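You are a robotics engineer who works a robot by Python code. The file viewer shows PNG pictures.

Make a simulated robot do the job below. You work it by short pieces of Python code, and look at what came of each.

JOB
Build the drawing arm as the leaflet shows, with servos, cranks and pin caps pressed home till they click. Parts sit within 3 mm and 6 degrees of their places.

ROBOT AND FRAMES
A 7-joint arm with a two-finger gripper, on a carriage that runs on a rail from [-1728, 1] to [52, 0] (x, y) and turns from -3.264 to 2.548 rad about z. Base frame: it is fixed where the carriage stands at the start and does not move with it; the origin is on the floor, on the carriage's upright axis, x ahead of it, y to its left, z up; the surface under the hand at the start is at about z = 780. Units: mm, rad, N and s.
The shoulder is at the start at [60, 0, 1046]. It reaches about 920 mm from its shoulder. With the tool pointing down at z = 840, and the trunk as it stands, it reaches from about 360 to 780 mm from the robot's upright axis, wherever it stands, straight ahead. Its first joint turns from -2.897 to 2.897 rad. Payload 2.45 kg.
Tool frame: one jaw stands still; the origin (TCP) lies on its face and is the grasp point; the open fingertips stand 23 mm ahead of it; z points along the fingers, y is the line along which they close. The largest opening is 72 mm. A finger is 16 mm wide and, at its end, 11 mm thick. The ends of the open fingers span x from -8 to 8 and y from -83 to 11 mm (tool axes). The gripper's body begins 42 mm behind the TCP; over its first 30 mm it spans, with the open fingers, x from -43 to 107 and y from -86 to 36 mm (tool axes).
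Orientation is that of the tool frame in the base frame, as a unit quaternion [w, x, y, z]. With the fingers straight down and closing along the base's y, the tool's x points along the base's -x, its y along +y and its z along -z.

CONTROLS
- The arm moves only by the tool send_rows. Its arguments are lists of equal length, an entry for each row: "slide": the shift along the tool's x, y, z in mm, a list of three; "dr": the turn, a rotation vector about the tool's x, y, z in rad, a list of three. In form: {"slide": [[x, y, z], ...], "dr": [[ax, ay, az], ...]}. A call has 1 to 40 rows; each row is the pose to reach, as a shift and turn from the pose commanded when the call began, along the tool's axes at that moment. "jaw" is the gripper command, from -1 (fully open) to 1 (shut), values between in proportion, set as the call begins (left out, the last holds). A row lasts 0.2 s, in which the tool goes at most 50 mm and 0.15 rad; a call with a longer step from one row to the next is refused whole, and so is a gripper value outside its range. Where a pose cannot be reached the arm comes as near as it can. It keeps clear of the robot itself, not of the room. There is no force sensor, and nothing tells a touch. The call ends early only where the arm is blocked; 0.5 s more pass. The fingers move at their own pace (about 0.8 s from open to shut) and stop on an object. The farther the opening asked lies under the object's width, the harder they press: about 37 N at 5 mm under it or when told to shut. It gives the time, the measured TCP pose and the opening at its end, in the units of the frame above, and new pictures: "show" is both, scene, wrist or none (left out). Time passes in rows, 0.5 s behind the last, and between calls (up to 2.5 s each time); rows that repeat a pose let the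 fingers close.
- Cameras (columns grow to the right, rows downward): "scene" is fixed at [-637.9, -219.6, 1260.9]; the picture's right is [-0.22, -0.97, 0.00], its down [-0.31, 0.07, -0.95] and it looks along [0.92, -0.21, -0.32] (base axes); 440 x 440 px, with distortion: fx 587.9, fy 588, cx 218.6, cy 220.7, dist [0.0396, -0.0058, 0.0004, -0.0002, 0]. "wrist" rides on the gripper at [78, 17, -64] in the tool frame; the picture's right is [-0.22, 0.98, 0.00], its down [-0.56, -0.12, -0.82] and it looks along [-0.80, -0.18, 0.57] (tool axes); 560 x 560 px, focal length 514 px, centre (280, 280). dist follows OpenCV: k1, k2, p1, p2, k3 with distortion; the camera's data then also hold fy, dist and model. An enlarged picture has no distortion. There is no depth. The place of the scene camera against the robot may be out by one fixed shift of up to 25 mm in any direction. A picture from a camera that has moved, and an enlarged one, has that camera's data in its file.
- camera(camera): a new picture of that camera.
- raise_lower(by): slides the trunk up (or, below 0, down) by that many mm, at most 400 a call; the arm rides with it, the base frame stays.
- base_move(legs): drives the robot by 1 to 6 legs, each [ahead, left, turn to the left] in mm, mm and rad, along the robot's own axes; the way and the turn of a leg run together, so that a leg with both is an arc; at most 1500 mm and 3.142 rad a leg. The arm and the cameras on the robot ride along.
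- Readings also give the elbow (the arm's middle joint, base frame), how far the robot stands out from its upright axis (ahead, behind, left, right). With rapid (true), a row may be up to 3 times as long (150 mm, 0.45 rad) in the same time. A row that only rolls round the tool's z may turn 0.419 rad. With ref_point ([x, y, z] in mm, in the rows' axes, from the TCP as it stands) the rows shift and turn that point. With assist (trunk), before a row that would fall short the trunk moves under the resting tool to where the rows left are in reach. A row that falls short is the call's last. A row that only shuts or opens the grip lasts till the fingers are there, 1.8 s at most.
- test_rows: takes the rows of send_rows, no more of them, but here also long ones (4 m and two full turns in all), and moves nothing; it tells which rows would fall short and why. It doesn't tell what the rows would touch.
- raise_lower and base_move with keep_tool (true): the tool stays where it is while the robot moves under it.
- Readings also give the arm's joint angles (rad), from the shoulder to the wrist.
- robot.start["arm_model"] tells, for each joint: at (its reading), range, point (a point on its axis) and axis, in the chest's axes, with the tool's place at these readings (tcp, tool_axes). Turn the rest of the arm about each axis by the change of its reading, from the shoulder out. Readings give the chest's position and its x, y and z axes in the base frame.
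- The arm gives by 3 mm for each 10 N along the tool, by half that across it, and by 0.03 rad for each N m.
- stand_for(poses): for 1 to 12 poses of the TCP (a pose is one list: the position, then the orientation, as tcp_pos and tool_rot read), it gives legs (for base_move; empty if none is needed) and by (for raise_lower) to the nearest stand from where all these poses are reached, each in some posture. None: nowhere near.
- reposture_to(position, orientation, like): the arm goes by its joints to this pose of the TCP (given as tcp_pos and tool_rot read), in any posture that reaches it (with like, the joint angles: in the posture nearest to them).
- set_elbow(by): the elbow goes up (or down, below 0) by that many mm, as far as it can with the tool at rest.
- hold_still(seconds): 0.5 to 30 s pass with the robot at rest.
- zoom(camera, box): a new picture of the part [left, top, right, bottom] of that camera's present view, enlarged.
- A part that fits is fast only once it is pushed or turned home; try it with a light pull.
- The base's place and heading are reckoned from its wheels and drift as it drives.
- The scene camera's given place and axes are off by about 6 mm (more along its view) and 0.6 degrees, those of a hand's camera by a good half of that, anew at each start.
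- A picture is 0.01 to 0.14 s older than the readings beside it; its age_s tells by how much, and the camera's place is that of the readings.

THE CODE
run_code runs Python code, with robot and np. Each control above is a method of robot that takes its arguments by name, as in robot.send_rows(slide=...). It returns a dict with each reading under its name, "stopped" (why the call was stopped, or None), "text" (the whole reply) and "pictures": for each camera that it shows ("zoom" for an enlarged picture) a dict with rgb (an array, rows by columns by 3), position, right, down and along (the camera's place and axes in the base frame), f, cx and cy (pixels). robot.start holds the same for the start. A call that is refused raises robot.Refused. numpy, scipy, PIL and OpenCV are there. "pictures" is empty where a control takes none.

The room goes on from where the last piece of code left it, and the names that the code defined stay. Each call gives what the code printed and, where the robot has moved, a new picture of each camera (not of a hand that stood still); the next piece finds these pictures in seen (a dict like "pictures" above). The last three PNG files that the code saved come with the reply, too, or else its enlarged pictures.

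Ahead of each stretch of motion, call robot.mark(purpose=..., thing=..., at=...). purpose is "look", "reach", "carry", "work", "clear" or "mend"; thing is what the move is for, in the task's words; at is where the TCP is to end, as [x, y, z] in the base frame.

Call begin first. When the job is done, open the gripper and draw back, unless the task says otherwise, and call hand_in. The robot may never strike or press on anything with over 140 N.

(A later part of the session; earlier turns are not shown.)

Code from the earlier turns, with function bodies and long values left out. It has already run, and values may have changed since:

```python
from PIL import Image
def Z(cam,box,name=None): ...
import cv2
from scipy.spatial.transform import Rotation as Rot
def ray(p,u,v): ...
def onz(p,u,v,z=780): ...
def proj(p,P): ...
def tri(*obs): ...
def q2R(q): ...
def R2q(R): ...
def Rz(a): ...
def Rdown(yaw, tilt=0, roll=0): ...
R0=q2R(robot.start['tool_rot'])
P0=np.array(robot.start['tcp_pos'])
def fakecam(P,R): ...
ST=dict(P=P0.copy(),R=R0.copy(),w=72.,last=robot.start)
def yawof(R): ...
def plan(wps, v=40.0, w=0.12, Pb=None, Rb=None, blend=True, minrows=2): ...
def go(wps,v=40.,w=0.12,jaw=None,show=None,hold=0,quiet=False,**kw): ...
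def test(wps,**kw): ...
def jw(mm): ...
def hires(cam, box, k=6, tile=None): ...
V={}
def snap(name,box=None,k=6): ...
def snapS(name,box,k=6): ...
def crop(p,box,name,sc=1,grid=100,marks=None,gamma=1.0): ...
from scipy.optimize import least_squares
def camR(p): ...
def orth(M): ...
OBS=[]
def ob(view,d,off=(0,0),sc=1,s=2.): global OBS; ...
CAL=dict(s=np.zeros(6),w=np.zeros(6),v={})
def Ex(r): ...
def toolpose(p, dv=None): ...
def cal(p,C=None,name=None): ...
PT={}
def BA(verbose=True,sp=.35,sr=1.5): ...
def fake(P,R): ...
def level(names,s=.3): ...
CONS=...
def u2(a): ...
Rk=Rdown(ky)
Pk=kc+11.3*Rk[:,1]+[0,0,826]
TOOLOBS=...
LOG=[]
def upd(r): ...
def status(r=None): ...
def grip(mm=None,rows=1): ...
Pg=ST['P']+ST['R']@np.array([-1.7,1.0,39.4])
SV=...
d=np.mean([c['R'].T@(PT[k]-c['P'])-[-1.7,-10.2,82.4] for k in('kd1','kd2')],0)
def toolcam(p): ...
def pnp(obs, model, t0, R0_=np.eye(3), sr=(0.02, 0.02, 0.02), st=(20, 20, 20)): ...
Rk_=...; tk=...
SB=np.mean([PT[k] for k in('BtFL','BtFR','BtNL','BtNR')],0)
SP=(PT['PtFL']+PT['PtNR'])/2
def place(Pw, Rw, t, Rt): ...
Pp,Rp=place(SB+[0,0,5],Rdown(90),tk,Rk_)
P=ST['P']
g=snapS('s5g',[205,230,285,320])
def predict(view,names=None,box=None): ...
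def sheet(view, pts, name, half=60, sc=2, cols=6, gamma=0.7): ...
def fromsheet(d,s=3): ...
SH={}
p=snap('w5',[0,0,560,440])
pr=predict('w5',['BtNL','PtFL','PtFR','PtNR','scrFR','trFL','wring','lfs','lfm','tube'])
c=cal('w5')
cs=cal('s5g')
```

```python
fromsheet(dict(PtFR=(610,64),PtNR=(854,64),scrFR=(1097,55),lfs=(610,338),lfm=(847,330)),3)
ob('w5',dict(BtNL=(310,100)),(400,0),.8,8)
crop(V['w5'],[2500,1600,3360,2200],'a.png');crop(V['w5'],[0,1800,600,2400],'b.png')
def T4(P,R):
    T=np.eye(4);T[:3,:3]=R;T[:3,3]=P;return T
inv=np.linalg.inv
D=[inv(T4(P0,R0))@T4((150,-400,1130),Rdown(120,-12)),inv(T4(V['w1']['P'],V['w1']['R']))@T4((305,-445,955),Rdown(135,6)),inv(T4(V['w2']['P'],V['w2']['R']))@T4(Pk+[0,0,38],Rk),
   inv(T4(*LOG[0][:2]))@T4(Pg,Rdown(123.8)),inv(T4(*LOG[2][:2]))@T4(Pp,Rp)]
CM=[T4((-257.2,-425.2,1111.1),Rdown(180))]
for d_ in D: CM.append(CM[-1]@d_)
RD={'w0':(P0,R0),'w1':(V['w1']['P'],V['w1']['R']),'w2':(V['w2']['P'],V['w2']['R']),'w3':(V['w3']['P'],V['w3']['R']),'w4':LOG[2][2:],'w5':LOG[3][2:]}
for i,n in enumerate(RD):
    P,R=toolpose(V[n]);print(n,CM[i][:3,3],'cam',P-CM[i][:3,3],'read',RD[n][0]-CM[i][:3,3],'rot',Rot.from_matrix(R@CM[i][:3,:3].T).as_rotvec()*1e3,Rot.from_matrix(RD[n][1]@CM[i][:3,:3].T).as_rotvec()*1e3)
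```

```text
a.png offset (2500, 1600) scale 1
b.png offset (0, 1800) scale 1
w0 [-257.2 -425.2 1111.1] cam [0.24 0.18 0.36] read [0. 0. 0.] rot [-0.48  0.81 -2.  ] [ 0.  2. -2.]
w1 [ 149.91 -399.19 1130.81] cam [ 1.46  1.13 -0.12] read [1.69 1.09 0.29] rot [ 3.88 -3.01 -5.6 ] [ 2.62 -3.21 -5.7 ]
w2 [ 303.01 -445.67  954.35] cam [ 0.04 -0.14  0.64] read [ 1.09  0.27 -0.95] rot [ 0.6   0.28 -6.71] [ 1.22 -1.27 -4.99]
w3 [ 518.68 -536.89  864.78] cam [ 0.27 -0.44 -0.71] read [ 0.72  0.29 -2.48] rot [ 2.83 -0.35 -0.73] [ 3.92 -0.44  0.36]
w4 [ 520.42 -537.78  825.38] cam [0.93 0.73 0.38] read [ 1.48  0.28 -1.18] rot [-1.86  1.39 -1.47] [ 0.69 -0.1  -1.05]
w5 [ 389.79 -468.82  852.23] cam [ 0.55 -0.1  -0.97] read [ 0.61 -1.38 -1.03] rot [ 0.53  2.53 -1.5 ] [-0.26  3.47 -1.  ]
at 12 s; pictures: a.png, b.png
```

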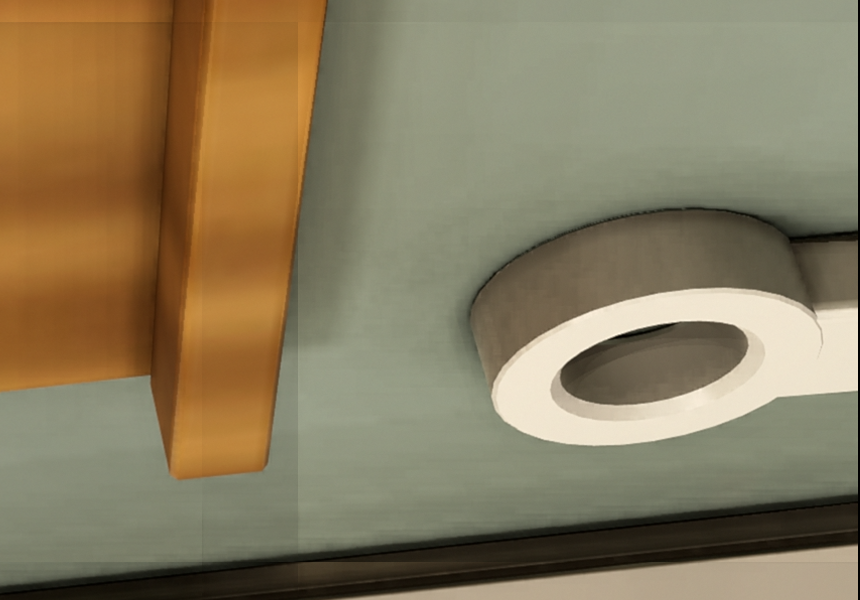

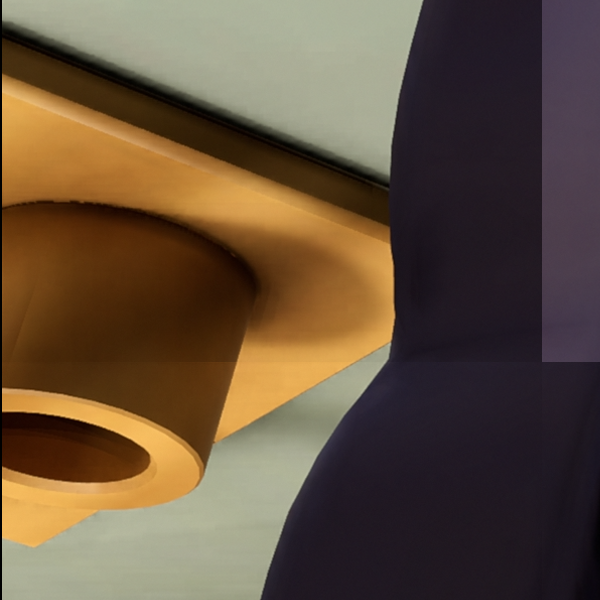

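```python
ob('w5',dict(wring=(658,367)),(2500,1600),1,4)
for i,n in enumerate(RD): V[n]['rd']=RD[n];V[n]['cmd']=CM[i];V[n]['free']=True
ST['C']=CM[-1]
def vprior(n):
    p=V[n];P,R=toolpose(p)
    ps=[np.zeros(3),p['rd'][0]+RDB-P];rs=[np.zeros(3),Rot.from_matrix(R.T@p['rd'][1]).as_rotvec()*1e3]
    if p.get('free'): ps.append(p['cmd'][:3,3]+CMB-P)
    return np.concatenate([np.mean(ps,0),np.mean(rs,0)])
RDB=np.array([-.3,.1,.8]);CMB=np.array([.5,.2,0])
import inspect
def BA(verbose=True,sp=.5,sr=1.2):
    names=sorted({o[1] for o in OBS});names=[n for n in names if sum(o[1]==n for o in OBS)>1]
    wv=sorted({o[0] for o in OBS if V[o[0]]['cam']=='wrist'}|{o[1] for o in TOOLOBS})
    allv=sorted({o[0] for o in OBS}|{o[0] for o in TOOLOBS}|set(wv))
    pri={n:vprior(n) for n in wv}
    X0=[PT[n] if n in PT else tri(*[(cal(o[0]),o[2],o[3]) for o in OBS if o[1]==n])[0] for n in names]
    x0=np.concatenate([CAL['s'],CAL['w']]+[CAL['v'].get(n,pri[n]) for n in wv]+X0)
    use=[o for o in OBS if o[1] in names];ix={n:i for i,n in enumerate(names)}
    byv={v:[o for o in use if o[0]==v] for v in allv}
    arr={v:(np.array([ix[o[1]] for o in os_]),np.array([o[2:4] for o in os_]),np.array([o[4] for o in os_])[:,None]) for v,os_ in byv.items() if os_}
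    cache={}
    def cam(v,C):
        key=(v,C['s'].tobytes()) if V[v]['cam']=='scene' else (v,C['w'].tobytes(),C['v'][v].tobytes())
        if key not in cache: cache[key]=cal(v,C)
        return cache[key]
    def un(x):
        C=dict(s=x[:6].copy(),w=x[6:12].copy(),v={n:x[12+6*i:18+6*i].copy() for i,n in enumerate(wv)})
        XX=x[12+6*len(wv):].reshape(-1,3).copy();return C,XX
    def res(x,lab=False):
        C,XX=un(x);X=dict(zip(names,XX));cams={v:cam(v,C) for v in allv};out=[];L=[]
        for v,(ii,uv,s) in arr.items():
            e=proj(cams[v],XX[ii])-uv;out.append((e/s).ravel())
            if lab:L+=[(v,o[1],ee,o[4]) for o,ee in zip(byv[v],e)]
        for v,tv,pt,u,vv,s in TOOLOBS:
            e=proj(cams[v],cams[tv]['P']+cams[tv]['R']@np.array(pt))-[u,vv];out.append(e/s)
            if lab:L.append((v,str(pt),e,s))
        for c in CONS: out.append(np.atleast_1d(c(X)))
        out+= [C['s'][:3]/15,C['s'][3:]/10,C['w'][:3]/3,C['w'][3:]/5]
        for n in wv: out+=[(C['v'][n]-pri[n])[:3]/sp,(C['v'][n]-pri[n])[3:]/sr]
        return L if lab else np.concatenate(out)
    sol=least_squares(res,x0,loss='soft_l1',f_scale=2.,max_nfev=25)
    C,XX=un(sol.x);CAL.update(C);PT.update(dict(zip(names,XX)))
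    sd=np.sqrt(np.diag(np.linalg.inv(sol.jac.T@sol.jac)))
    print('cost %.1f'%sol.cost,'n',len(sol.fun)-len(x0),'scene',C['s'],'wrist',C['w'],'sd',sd[6:12])
    if verbose:
        for n in wv: print(n,C['v'][n]-pri[n],'vs cmd',cal(n)['P']-V[n]['cmd'][:3,3])
    for v,k,e,s in res(sol.x,True):
        if np.linalg.norm(e)>2.5*s: print('  big',v,k,e)
for k,uv in dict(kb1=(297,763),kb2=(331,828),kb3=(633,801)).items():
    TOOLOBS.append(('s5g','w5',tuple(tk+Rk_@np.array(SV[k])),uv[0]/2.5,uv[1]/2.5,1.5))
BA()
tk,Rk_=pnp([(toolcam('w4'),dict(kl1=(658.5,484),kl2=(715,625),kl3=(526,656),kl4=(448,521),kd1=(595,309),kd2=(442,339),kb1=(710,109),kshaft=(671,865)),.5,(0,0))],SV,np.array([0,-10,43.]))
SB=np.mean([PT[k] for k in('BtFL','BtFR','BtNL','BtNR')],0);SP=(PT['PtFL']+PT['PtNR'])/2;print(SB,SP,[PT[k] for k in('BtFL','BtFR','BtNL','BtNR','PtFR','BbNL','kb1')])
c=cal('w5');print('servo bottom',c['P']+c['R']@tk,yawof(c['R']@Rk_))
```

```text
cost 25.1 n 149 scene [ 9.14 16.67  8.47 15.44  0.79 -4.38] wrist [0.57 4.58 0.43 2.95 8.85 2.74] sd [0.37 0.39 0.43 1.28 1.3  1.65]
w0 [-0.01  0.07  0.07 -0.31  0.07  0.18] vs cmd [0.14 0.23 0.46]
w1 [ 0.03 -0.04 -0.13  0.06 -0.26 -0.01] vs cmd [1.15 0.8  0.19]
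w2 [-0.01  0.13 -0.03  0.12  0.17 -0.8 ] vs cmd [0.43 0.28 0.14]
w3 [ 0.1   0.08 -0.11 -0.27 -0.1  -0.29] vs cmd [ 0.5   0.13 -0.91]
w5 [-0.12 -0.27  0.19 -0.04  0.2   0.6 ] vs cmd [ 0.33 -0.66 -0.21]
t [-0.28 -9.47 44.45] rot deg [ 0.01  0.06 -0.54] res [-2.  0.  3. -3. -1. -3.  0.  2. -0. -1.  2.  1. -1. -0. -2.  3.]
[ 381.72 -467.63  802.79] [ 321.63 -467.62  802.83] [array([ 395.56, -443.65,  802.77]), array([ 395.83, -491.65,  802.78]), array([ 367.73, -443.75,  802.72]), array([ 367.76, -491.46,  802.88]), array([ 335.74, -491.59,  802.81]), array([ 367.77, -443.72,  787.99]), array([ 508.77, -521.95,  781.02])]
servo bottom [ 380.61 -469.59  807.58] 90.00168963177299
at 12 s; pictures: none, as the robot has not moved
```

```python
def cmdpose(): return ST['C'][:3,3]+CMB,ST['C'][:3,:3]
def mv(wps,v=40.,w=0.12,jaw=None,hold=0,blend=True,minrows=2,**kw):
    Pb,Rb=cmdpose();sl,dr=plan(wps,v,w,Pb=Pb,Rb=Rb,blend=blend,minrows=minrows)
    sl+=[sl[-1]]*hold;dr+=[dr[-1]]*hold
    a=dict(slide=sl,dr=dr,**kw)
    if jaw is not None:a['jaw']=jaw
    r=upd(robot.send_rows(**a))
    if r['stopped']:
        print('STOPPED',r['text']);ST['C']=T4((ST['P']+ST['Pr']+RDB)/2-CMB,ST['R'])
    else: ST['C']=ST['C']@T4(sl[-1],Ex(dr[-1]))
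    print(len(sl),'rows',end=' ');status(r);return r
def status(r=None):
    r=r or ST['last'];P,R=cmdpose();M=(ST['P']+ST['Pr']+RDB)/2
    print('t',r['clock'],'cmd',P,'meas',M,'err',M-P,'roterr',(Rot.from_matrix(ST['R']@R.T).as_rotvec()*1e3).round(1),'yaw %.2f'%yawof(ST['R']),'w',r['gripper_width'],'q',np.round(r['joint angles'],2).tolist(),r['stopped'] or '')
def snap(name,box=None,k=6,free=True):
    p=hires('wrist',box or [0,0,560,440],k)
    p.update(P=ST['P'].copy(),R=ST['R'].copy(),cam='wrist',rd=(ST['Pr'].copy(),ST['Rr'].copy()),cmd=ST['C'].copy(),free=free);V[name]=p
    CAL['v'][name]=vprior(name);return p
P,R=cmdpose();print(P)
P1=P+[1.1,2.0,0]
robot.mark(purpose='work',thing='black servo',at=[P1[0],P1[1],832.5])
mv([(P1+[0,0,-2],R),(P1+[0,0,-8],R),([P1[0],P1[1],829.5],R)],v=5)
p=snap('w6',[0,0,400,300],free=False);g=snapS('s6g',[205,240,285,320])
crop(p,[400,0,2400,1500],'a.png',sc=.5,gamma=.7);crop(g,[0,0,480,540],'b.png',sc=2.5,gamma=.7)
```

```text
[ 390.29 -468.62  852.23]
7 rows t 13.2 cmd [ 391.39 -466.62  829.5 ] meas [ 390.51 -467.06  833.94] err [-0.88 -0.43  4.44] roterr [-3.7  2.6 -0.3] yaw 89.55 w 18.6 q [1.05, 0.95, 0.15, 1.57, -0.4, 0.74, 0.59] 
a.png offset (400, 0) scale 0.5
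b.png offset (0, 0) scale 2.5
at 13 s; pictures: scene, wrist, a.png, b.png
```

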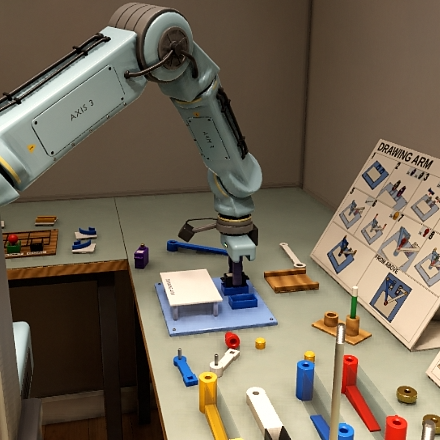

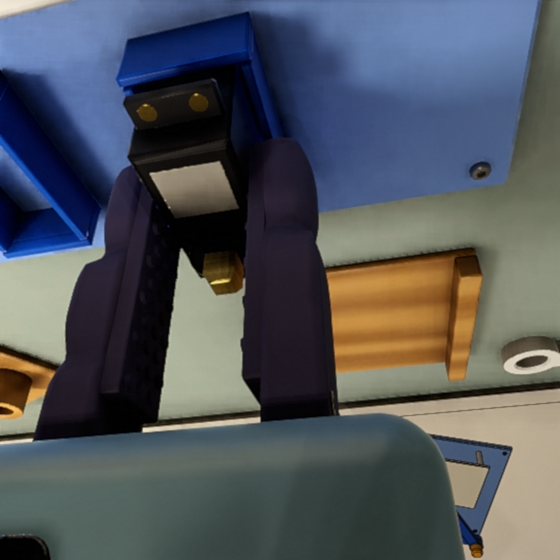

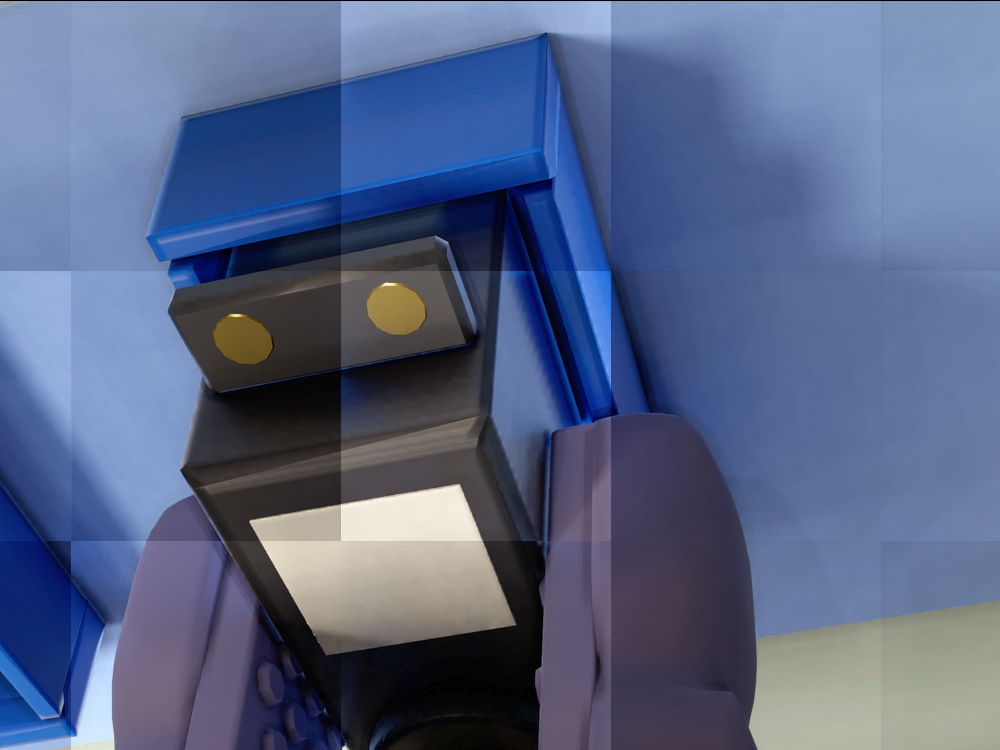

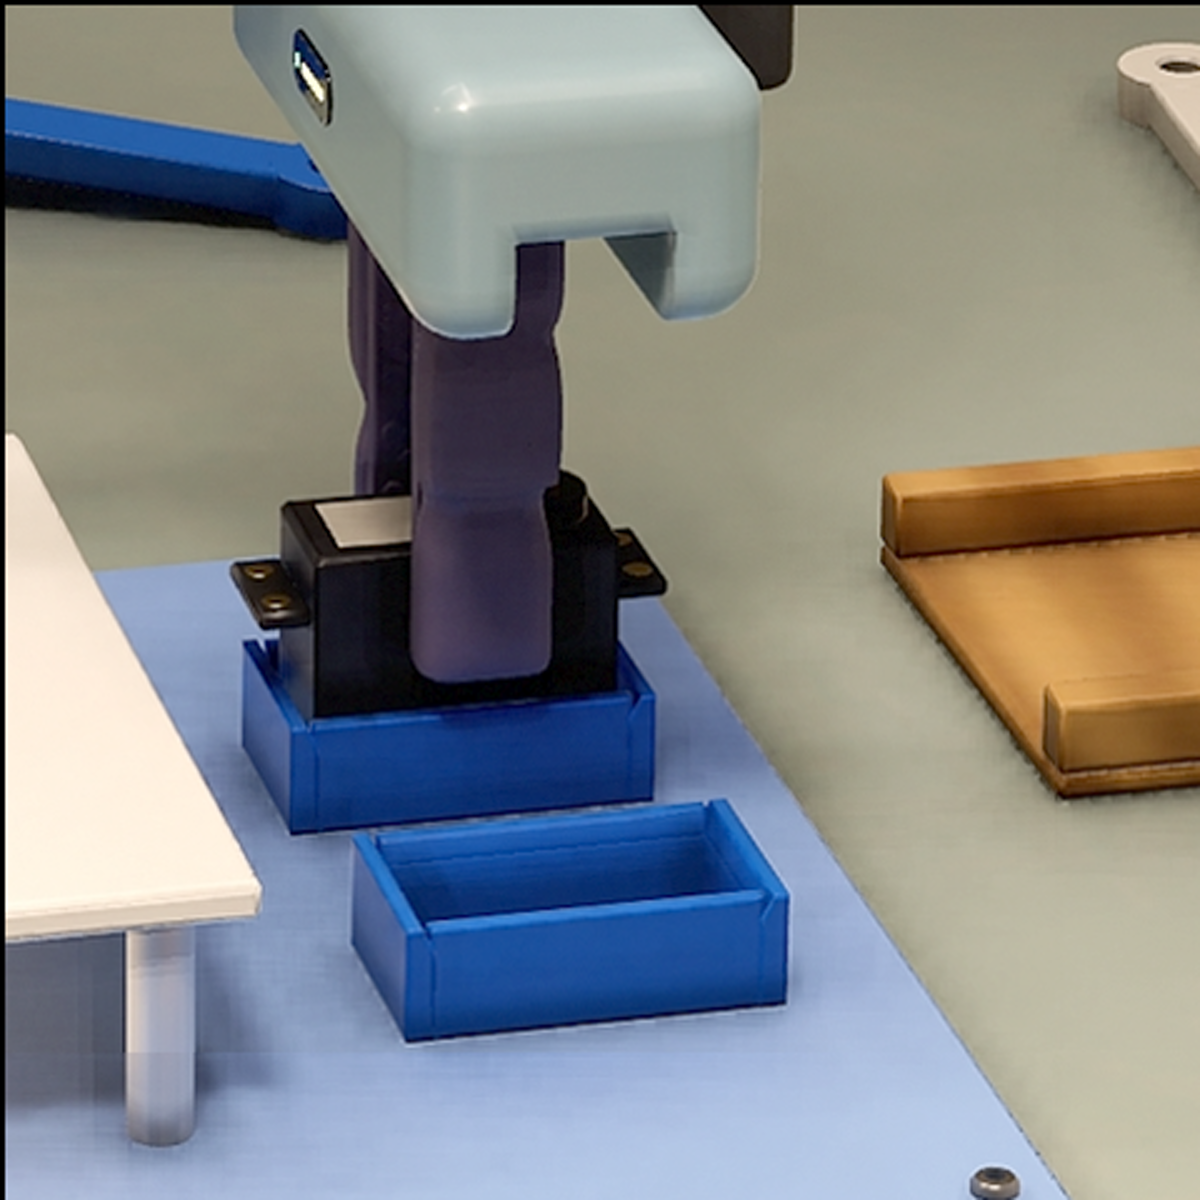

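```python
def zat(view,uv,xy,sc=1,off=(0,0)):
    o,d=ray(cal(view),uv[0]/sc+off[0],uv[1]/sc+off[1]);t=np.dot(np.array(xy)[:2]-o[:2],d[:2])/np.dot(d[:2],d[:2]);return o+t*d
print(zat('s6g',(259,572),SB[:2]+[5,23.9],2.5)-[0,0,27.2],zat('s6g',(276,601),SB[:2]+[-5,23.9],2.5)-[0,0,27.2])
P,R=cmdpose()
mv([([P[0],P[1],822],R)],v=3,hold=1)
g=snapS('s7g',[205,240,285,320]);crop(g,[0,0,480,540],'b.png',sc=2.5,gamma=.7)
p=snap('w7',[0,0,400,300],free=False);crop(p,[400,0,2400,1500],'a.png',sc=.5,gamma=.7)
```

```text
[ 386.71 -443.78  789.05] [ 376.74 -443.67  789.28]
5 rows t 14.3 cmd [ 391.39 -466.62  822.  ] meas [ 390.59 -467.06  833.95] err [-0.8  -0.44 11.95] roterr [-3.8  3.1 -0.5] yaw 89.54 w 18.6 q [1.05, 0.95, 0.15, 1.56, -0.4, 0.75, 0.59] 
b.png offset (0, 0) scale 2.5
a.png offset (400, 0) scale 0.5
at 14 s; pictures: scene, wrist, b.png, a.png
```

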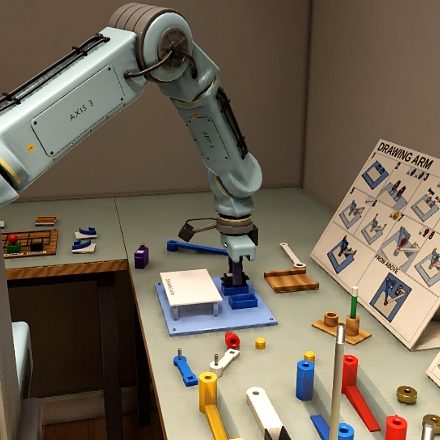

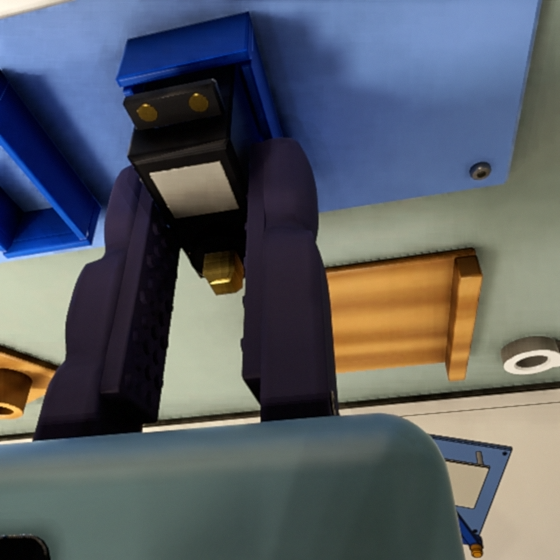

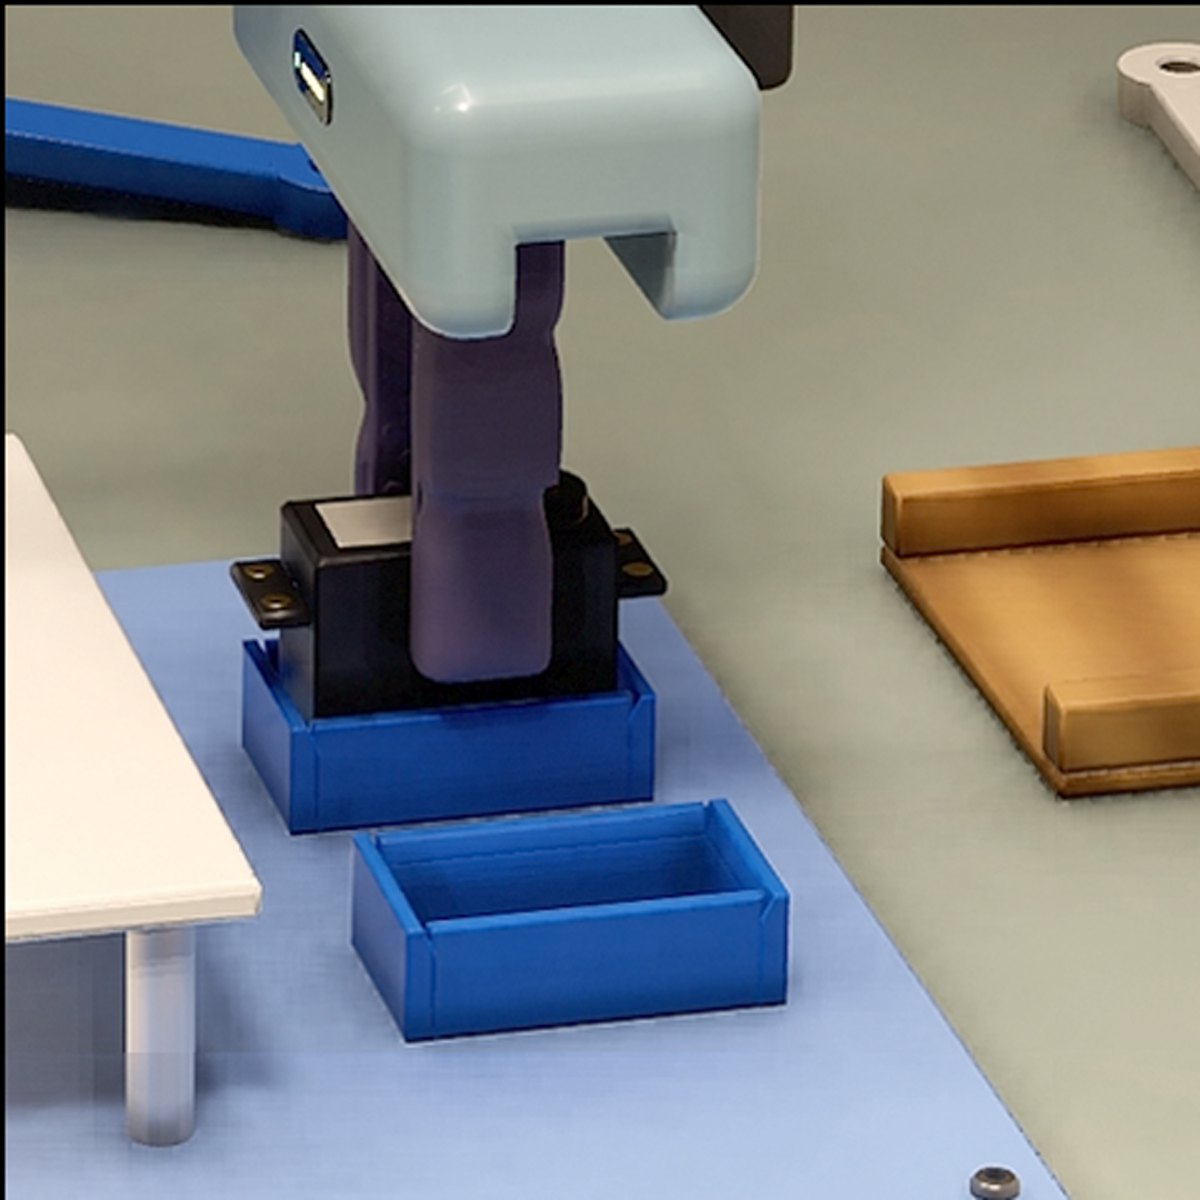

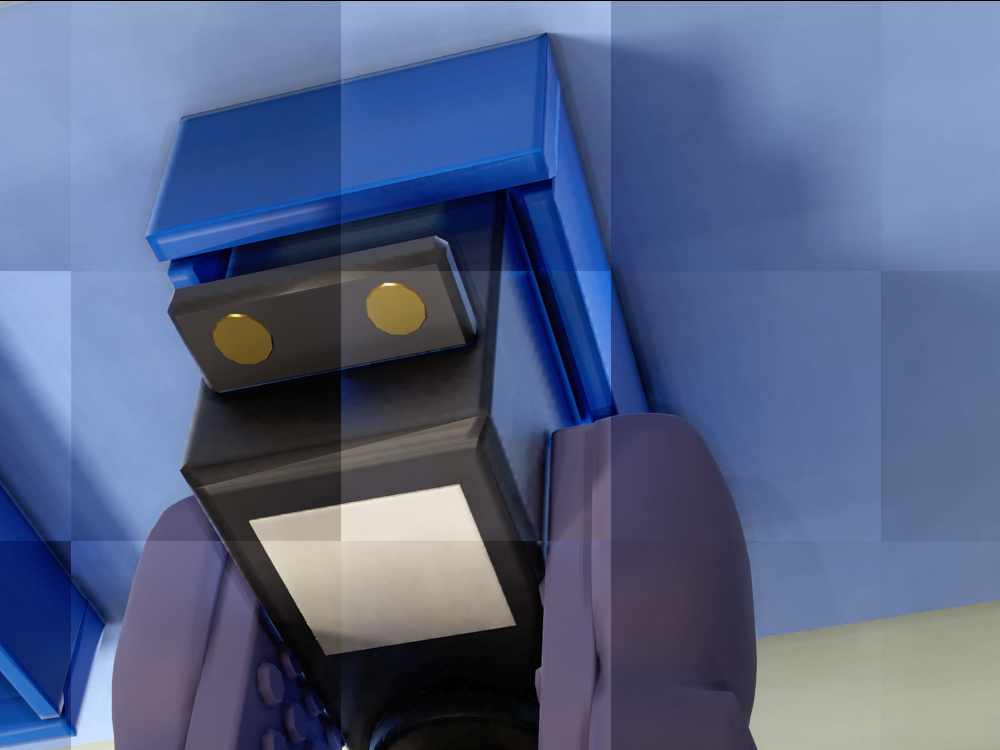

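```python
def shift(a,b,box):
    # sub-pixel shift of a patch from picture a to picture b
    l,t,r_,bb=box;A=cv2.cvtColor(V[a]['rgb'][t:bb,l:r_],cv2.COLOR_RGB2GRAY).astype(np.float32)
    m=90;l2=max(l-m,0);t2=max(t-m,0);B=cv2.cvtColor(V[b]['rgb'][t2:bb+m,l2:r_+m],cv2.COLOR_RGB2GRAY).astype(np.float32)
    M=cv2.matchTemplate(B,A,cv2.TM_CCOEFF_NORMED);_,s,_,(x,y)=cv2.minMaxLoc(M);return (x+l2-l,y+t2-t,round(s,2))
P,R=cmdpose()
mv([([P[0]-.5,P[1]-.3,837.2],R)],v=6,hold=1)
g=snapS('s8g',[205,240,285,320]);crop(g,[0,0,480,540],'b.png',sc=2.5,gamma=.7)
print(shift('s7g','s8g',[85,195,165,255]))
```

```text
6 rows t 15.7 cmd [ 390.89 -466.92  837.2 ] meas [ 392.18 -467.59  838.3 ] err [ 1.29 -0.67  1.1 ] roterr [-4.3  0.7  1.1] yaw 89.63 w 18.6 q [1.05, 0.94, 0.15, 1.57, -0.4, 0.75, 0.58] 
b.png offset (0, 0) scale 2.5
(-1, -11, 0.99)
at 16 s; pictures: scene, wrist, b.png
```

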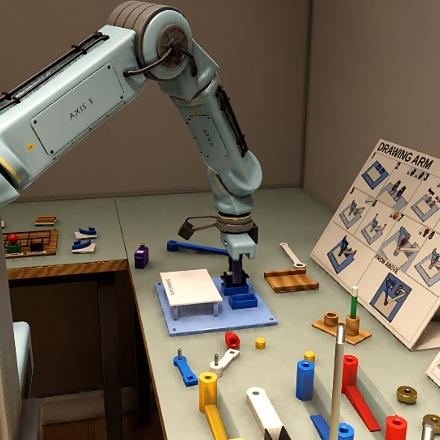

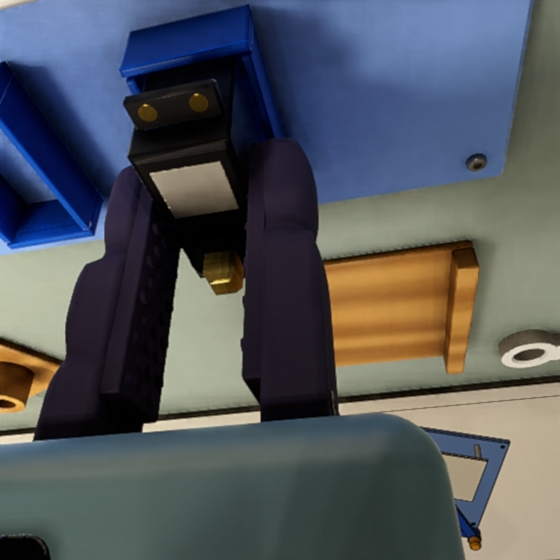

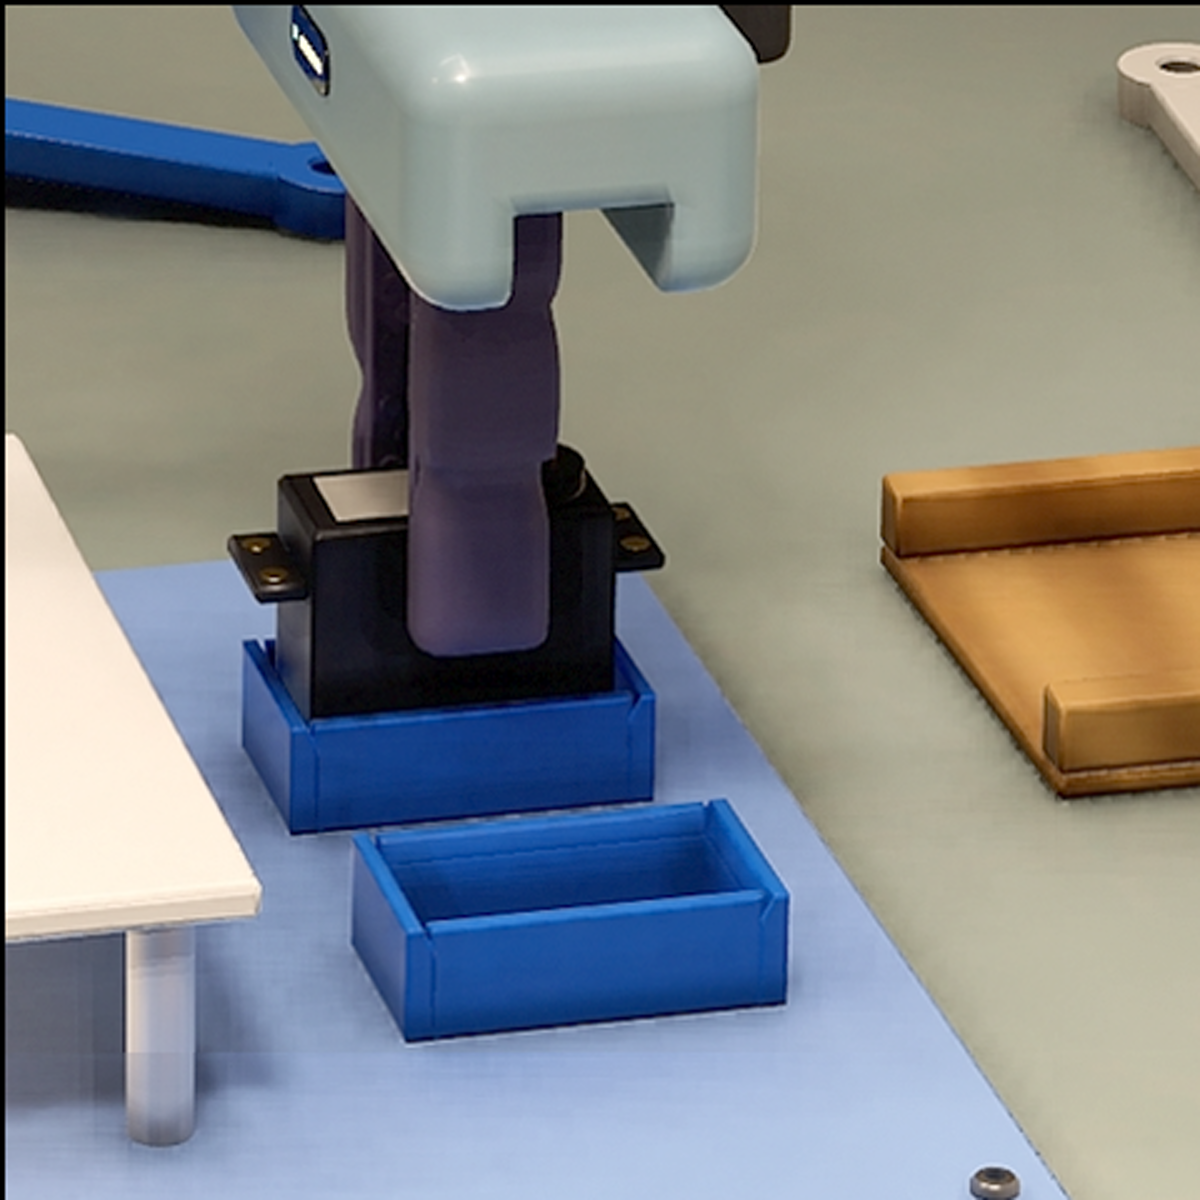

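```python
p=snap('w8',[0,0,560,300],free=False)
crop(V['w8'],[0,300,800,1600],'a.png',gamma=.6);crop(V['w2'],[1300,0,2100,700],'b.png',sc=1.5,gamma=.6);crop(V['w5'],[0,0,800,1300],'c.png',gamma=.6)
```

```text
a.png offset (0, 300) scale 1
b.png offset (1300, 0) scale 1.5
c.png offset (0, 0) scale 1
at 16 s; pictures: a.png, b.png, c.png
```

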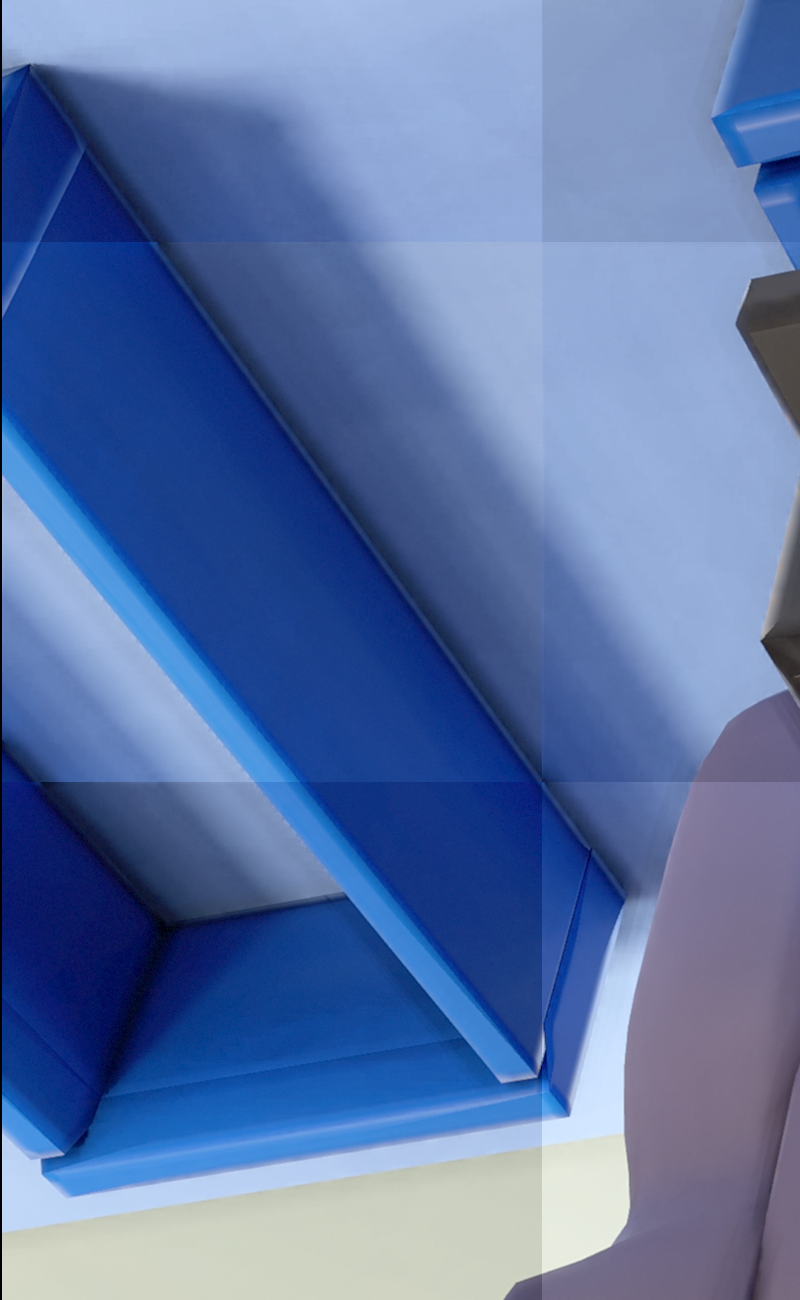

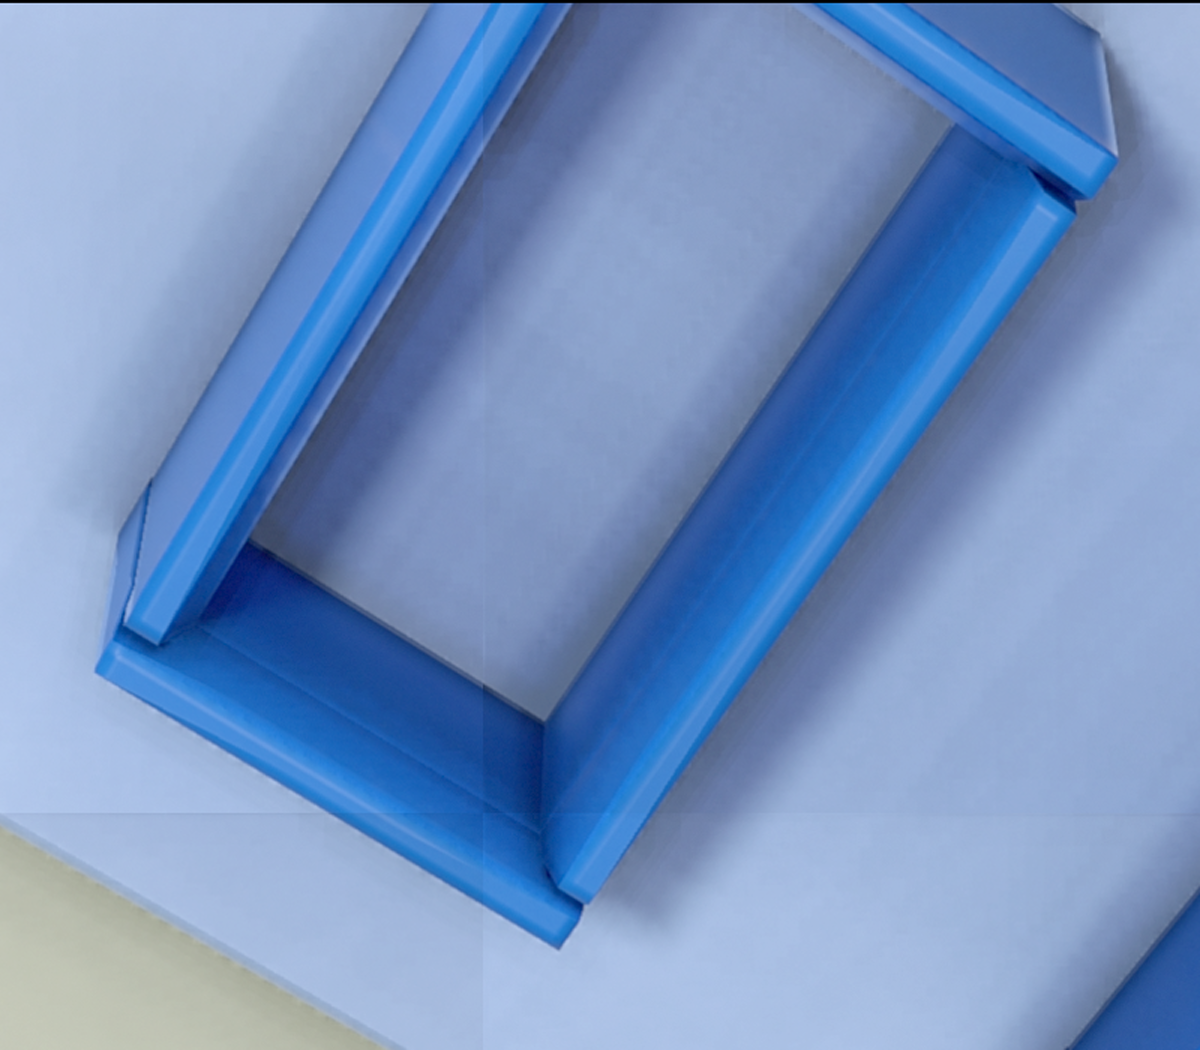

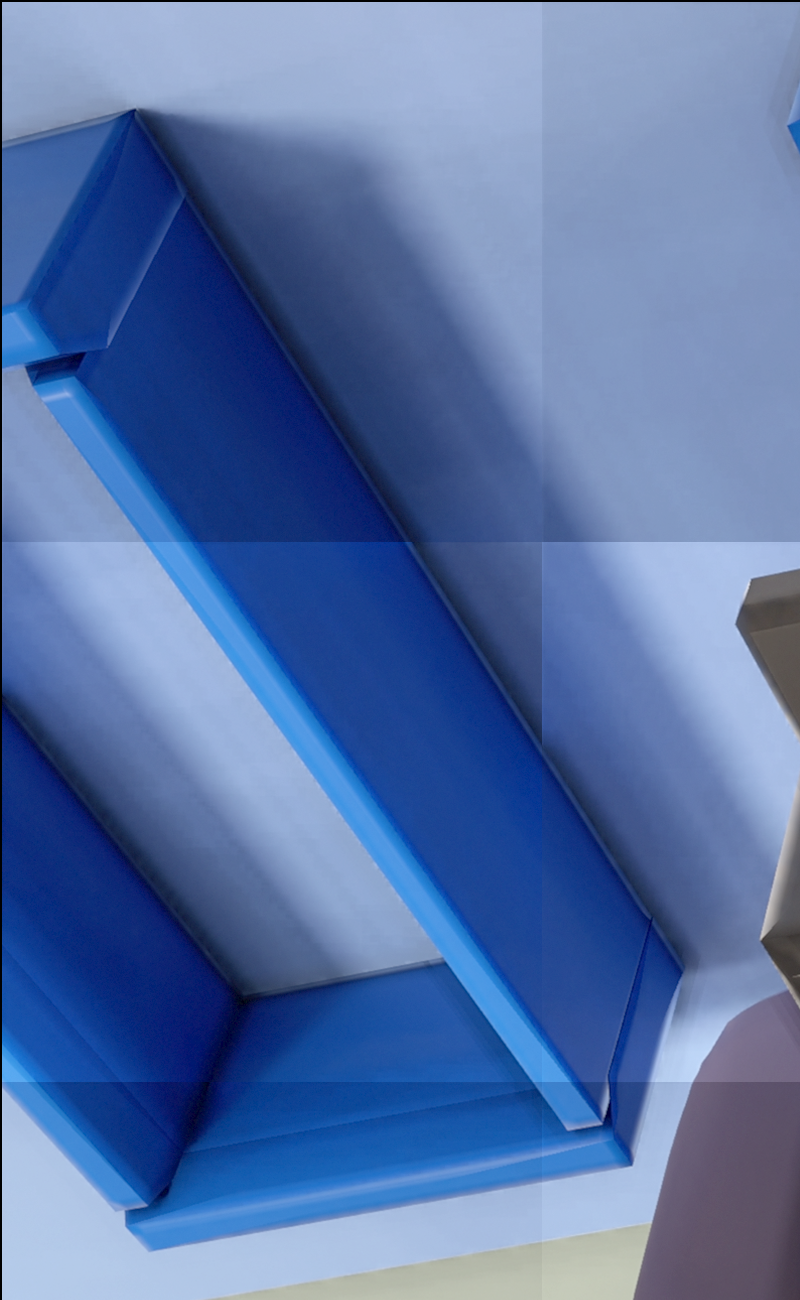

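```python
ob('w8',dict(PiNR=(166,926),PbFL=(31,64),PbFR=(625,896),PtFR=(568,1115),PtNR=(72,1197)),(0,300),1,3)
ob('w5',dict(PiNR=(242,999),PbFL=(135,109),PbFR=(683,970)),(0,0),1,3)
ob('w2',dict(PiNR=(240,540),PiFR=(545,723)),(1300,0),1.5,4)
ob('w7',dict(BbNL=(182,117),BbFL=(547,33),BtNL=(146,237),PbFR=(105,623)),(400,0),.5,4)
ob('w6',dict(BbNL=(182,117),BbFL=(547,33),BtNL=(146,237),PbFR=(105,623)),(400,0),.5,4)
for k,uv in dict(kd1=(259,572),kd2=(276,601)).items(): TOOLOBS.append(('s7g','w7',tuple(tk+Rk_@np.array(SV[k])),uv[0]/2.5,uv[1]/2.5,1.))
CONS.append(level(['BbNL','BbFL','BbNR','PbFL','PbFR'],.15));CONS.append(level(['kb1','kb2','kb3'],.15))
BA()
tk,Rk_=pnp([(toolcam('w4'),dict(kl1=(658.5,484),kl2=(715,625),kl3=(526,656),kl4=(448,521),kd1=(595,309),kd2=(442,339),kb1=(710,109),kshaft=(671,865)),.5,(0,0))],SV,np.array([0,-10,43.]))
for k in('PiNR','PbFL','PbFR','PtFR','PtNR','BbNL','BbFL','BtNL','BtFL','BtFR','BtNR','kb1','kb2','kl1','kd1','kshaft','papFR'): print(k,PT[k])
c=cal('w7');print('servo bottom',c['P']+c['R']@tk,yawof(c['R']@Rk_),(c['R']@Rk_)[:,2]*1000)
print(onz(cal('w2'),1300+545/1.5,723/1.5,PT['PbFL'][2]))
```

```text
cost 35.1 n 189 scene [ 9.92 16.41  8.47 15.28  0.79 -4.06] wrist [0.38 4.5  0.66 2.87 9.09 2.94] sd [0.31 0.38 0.4  1.23 1.27 1.58]
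w0 [ 0.04  0.06  0.12 -0.27 -0.05  0.25] vs cmd [0.19 0.22 0.51]
w1 [ 0.   -0.06 -0.14  0.07 -0.05 -0.03] vs cmd [1.12 0.78 0.18]
w2 [-0.2   0.23  0.15  0.07  0.11 -0.84] vs cmd [0.24 0.38 0.32]
w3 [-0.05  0.15 -0.02 -0.19 -0.22 -0.24] vs cmd [ 0.35  0.2  -0.81]
w5 [-0.28 -0.31  0.41  0.17  0.31  0.22] vs cmd [ 0.17 -0.7   0.  ]
w6 [ 0.63 -0.37 -0.11 -0.19 -0.04 -0.07] vs cmd [ 0.25 -0.6   4.32]
w7 [ 0.57 -0.35 -0.1  -0.18 -0.05 -0.08] vs cmd [ 0.27 -0.58 11.85]
w8 [-0.69  0.7  -0.31  0.07  0.1   0.47] vs cmd [1.09 0.23 0.79]
t [-0.48 -9.52 44.68] rot deg [-0.    0.05 -0.54] res [-2.  0.  3. -3. -1. -3.  0.  2. -0. -1.  2.  1. -1. -0. -2.  3.]
PiNR [ 312.61 -486.9   790.05]
PbFL [ 335.64 -443.69  788.19]
PbFR [ 335.45 -491.81  788.18]
PtFR [ 335.65 -491.62  803.1 ]
PtNR [ 307.82 -491.69  803.15]
BbNL [ 367.63 -443.67  788.18]
BbFL [ 395.52 -443.69  788.14]
BtNL [ 367.56 -443.73  802.97]
BtFL [ 395.36 -443.62  803.02]
BtFR [ 395.63 -491.58  803.02]
BtNR [ 367.59 -491.39  803.12]
kb1 [ 508.59 -521.89  781.19]
kb2 [ 492.   -532.85  781.19]
kl1 [ 508.33 -526.69  816.25]
kd1 [ 502.32 -521.43  808.48]
kshaft [ 517.1  -552.28  826.61]
papFR [ 420.19 -419.05  824.28]
servo bottom [ 381.63 -467.94  789.18] 90.15397242234742 [   -0.29    -1.57 -1000.  ]
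[ 332.12 -488.15  788.19]
at 16 s; pictures: none, as the robot has not moved
```

```python
def fine(a,b,box):
    l,t,r_,bb=box;A=cv2.cvtColor(V[a]['rgb'][t:bb,l:r_],cv2.COLOR_RGB2GRAY).astype(np.float32)
    m=120;l2=max(l-m,0);t2=max(t-m,0);B=cv2.cvtColor(V[b]['rgb'][t2:bb+m,l2:r_+m],cv2.COLOR_RGB2GRAY).astype(np.float32)
    M=cv2.matchTemplate(B,A,cv2.TM_CCOEFF_NORMED);_,s,_,(x,y)=cv2.minMaxLoc(M)
    def sub(m_,c,p): d=m_-2*c+p;return 0 if d==0 else .5*(m_-p)/d
    dx=sub(M[y,x-1],M[y,x],M[y,x+1]) if 0<x<M.shape[1]-1 else 0;dy=sub(M[y-1,x],M[y,x],M[y+1,x]) if 0<y<M.shape[0]-1 else 0
    return np.array([x+dx+l2-l,y+dy+t2-t,s])
def hK():
    snapS('tmp',[205,240,285,320]);f=fine('s7g','tmp',[85,195,165,255]);print('   servo above first stop: %.2f mm'%(-f[1]/2.93),f)
robot.mark(purpose='mend',thing='black servo',at=[391,-467,833])
P,R=cmdpose();XY=np.array([391.1,-467.1,0])
mv([(XY+[0,0,851],R)],v=8)
hK()
robot.mark(purpose='work',thing='black servo',at=[391,-467,833])
mv([(XY+[0,0,834.5],R)],v=6)
hK()
```

```text
4 rows t 16.7 cmd [ 391.1 -467.1  851. ] meas [ 392.14 -467.74  850.5 ] err [ 1.04 -0.64 -0.5 ] roterr [-0.1  2.9 -0.8] yaw 89.52 w 18.6 q [1.05, 0.92, 0.15, 1.57, -0.4, 0.78, 0.57] 
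   servo above first stop: 16.99 mm [ -1.39 -49.77   0.97]
5 rows t 17.8 cmd [ 391.1 -467.1  834.5] meas [ 391.96 -467.49  833.59] err [ 0.86 -0.39 -0.91] roterr [ 1.3  1.9 -1. ] yaw 89.52 w 18.6 q [1.04, 0.95, 0.14, 1.57, -0.39, 0.75, 0.58] 
   servo above first stop: 1.47 mm [-0.29 -4.31  0.98]
at 18 s; pictures: scene, wrist, 389_zoom.png, 390_zoom.png, 391_zoom.png
```

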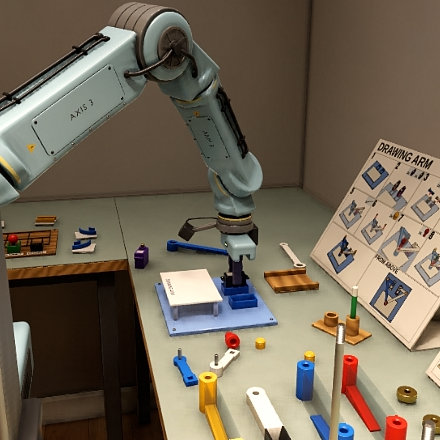

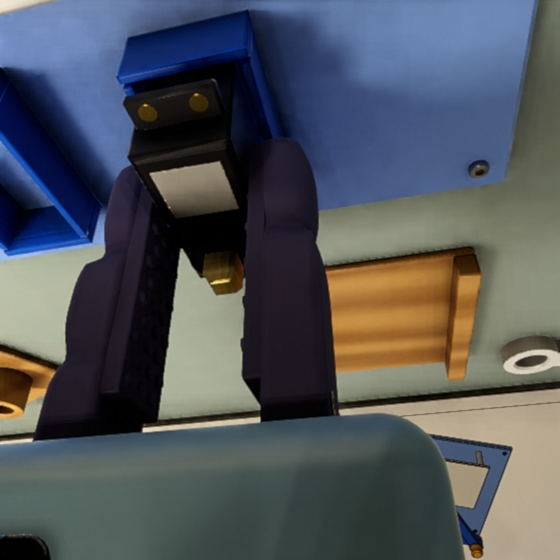

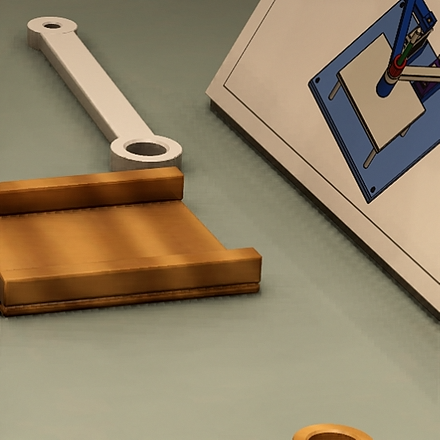

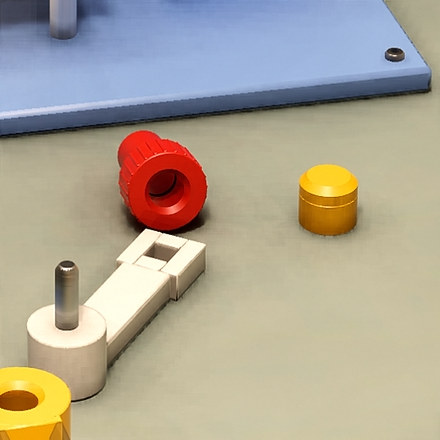

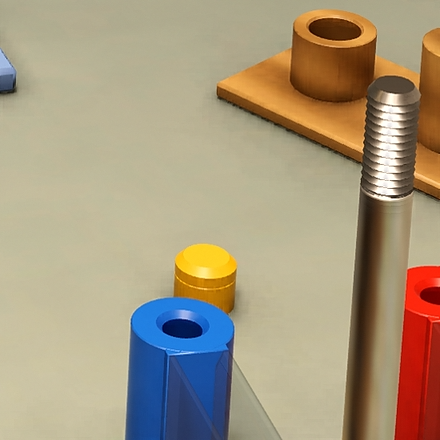

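```python
def hK():
    snapS('tmp',[205,240,285,320]);f=fine('s7g','tmp',[85,195,165,255])
    snap('tmpw',[100,0,280,90],free=False);V['ref']=dict(rgb=V['w7']['rgb'][0:540,600:1680]);g=fine('ref','tmpw',[820,130,960,230])
    print('   servo above first stop: %.2f mm'%(-f[1]/2.93),f,'wrist',g)
    Image.fromarray(V['tmpw']['rgb']).save('a.png')
for z in (832.4,829.5,822):
    mv([(XY+[0,0,z],R)],v=4,minrows=1);hK()
```

```text
3 rows t 18.7 cmd [ 391.1 -467.1  832.4] meas [ 392.09 -467.57  833.05] err [ 0.99 -0.47  0.65] roterr [-2.7  2.  -1.6] yaw 89.48 w 18.6 q [1.04, 0.95, 0.14, 1.57, -0.39, 0.74, 0.58] 
   servo above first stop: 0.24 mm [ 0.03 -0.7   0.99] wrist [ 0.81 -0.17  0.98]
3 rows t 19.5 cmd [ 391.1 -467.1  829.5] meas [ 392.07 -467.48  833.02] err [ 0.97 -0.38  3.52] roterr [-3.2  2.3 -1.7] yaw 89.48 w 18.6 q [1.04, 0.95, 0.14, 1.57, -0.39, 0.74, 0.58] 
   servo above first stop: 0.01 mm [-0.01 -0.02  1.  ] wrist [ 0.25 -0.12  0.98]
4 rows t 20.4 cmd [ 391.1 -467.1  822. ] meas [ 392.15 -467.48  833.03] err [ 1.05 -0.38 11.03] roterr [-3.3  2.8 -1.9] yaw 89.46 w 18.6 q [1.04, 0.95, 0.14, 1.56, -0.39, 0.75, 0.58] 
   servo above first stop: 0.00 mm [-0.01 -0.01  1.  ] wrist [-0.07 -0.11  0.98]
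at 20 s; pictures: scene, wrist, a.png
```

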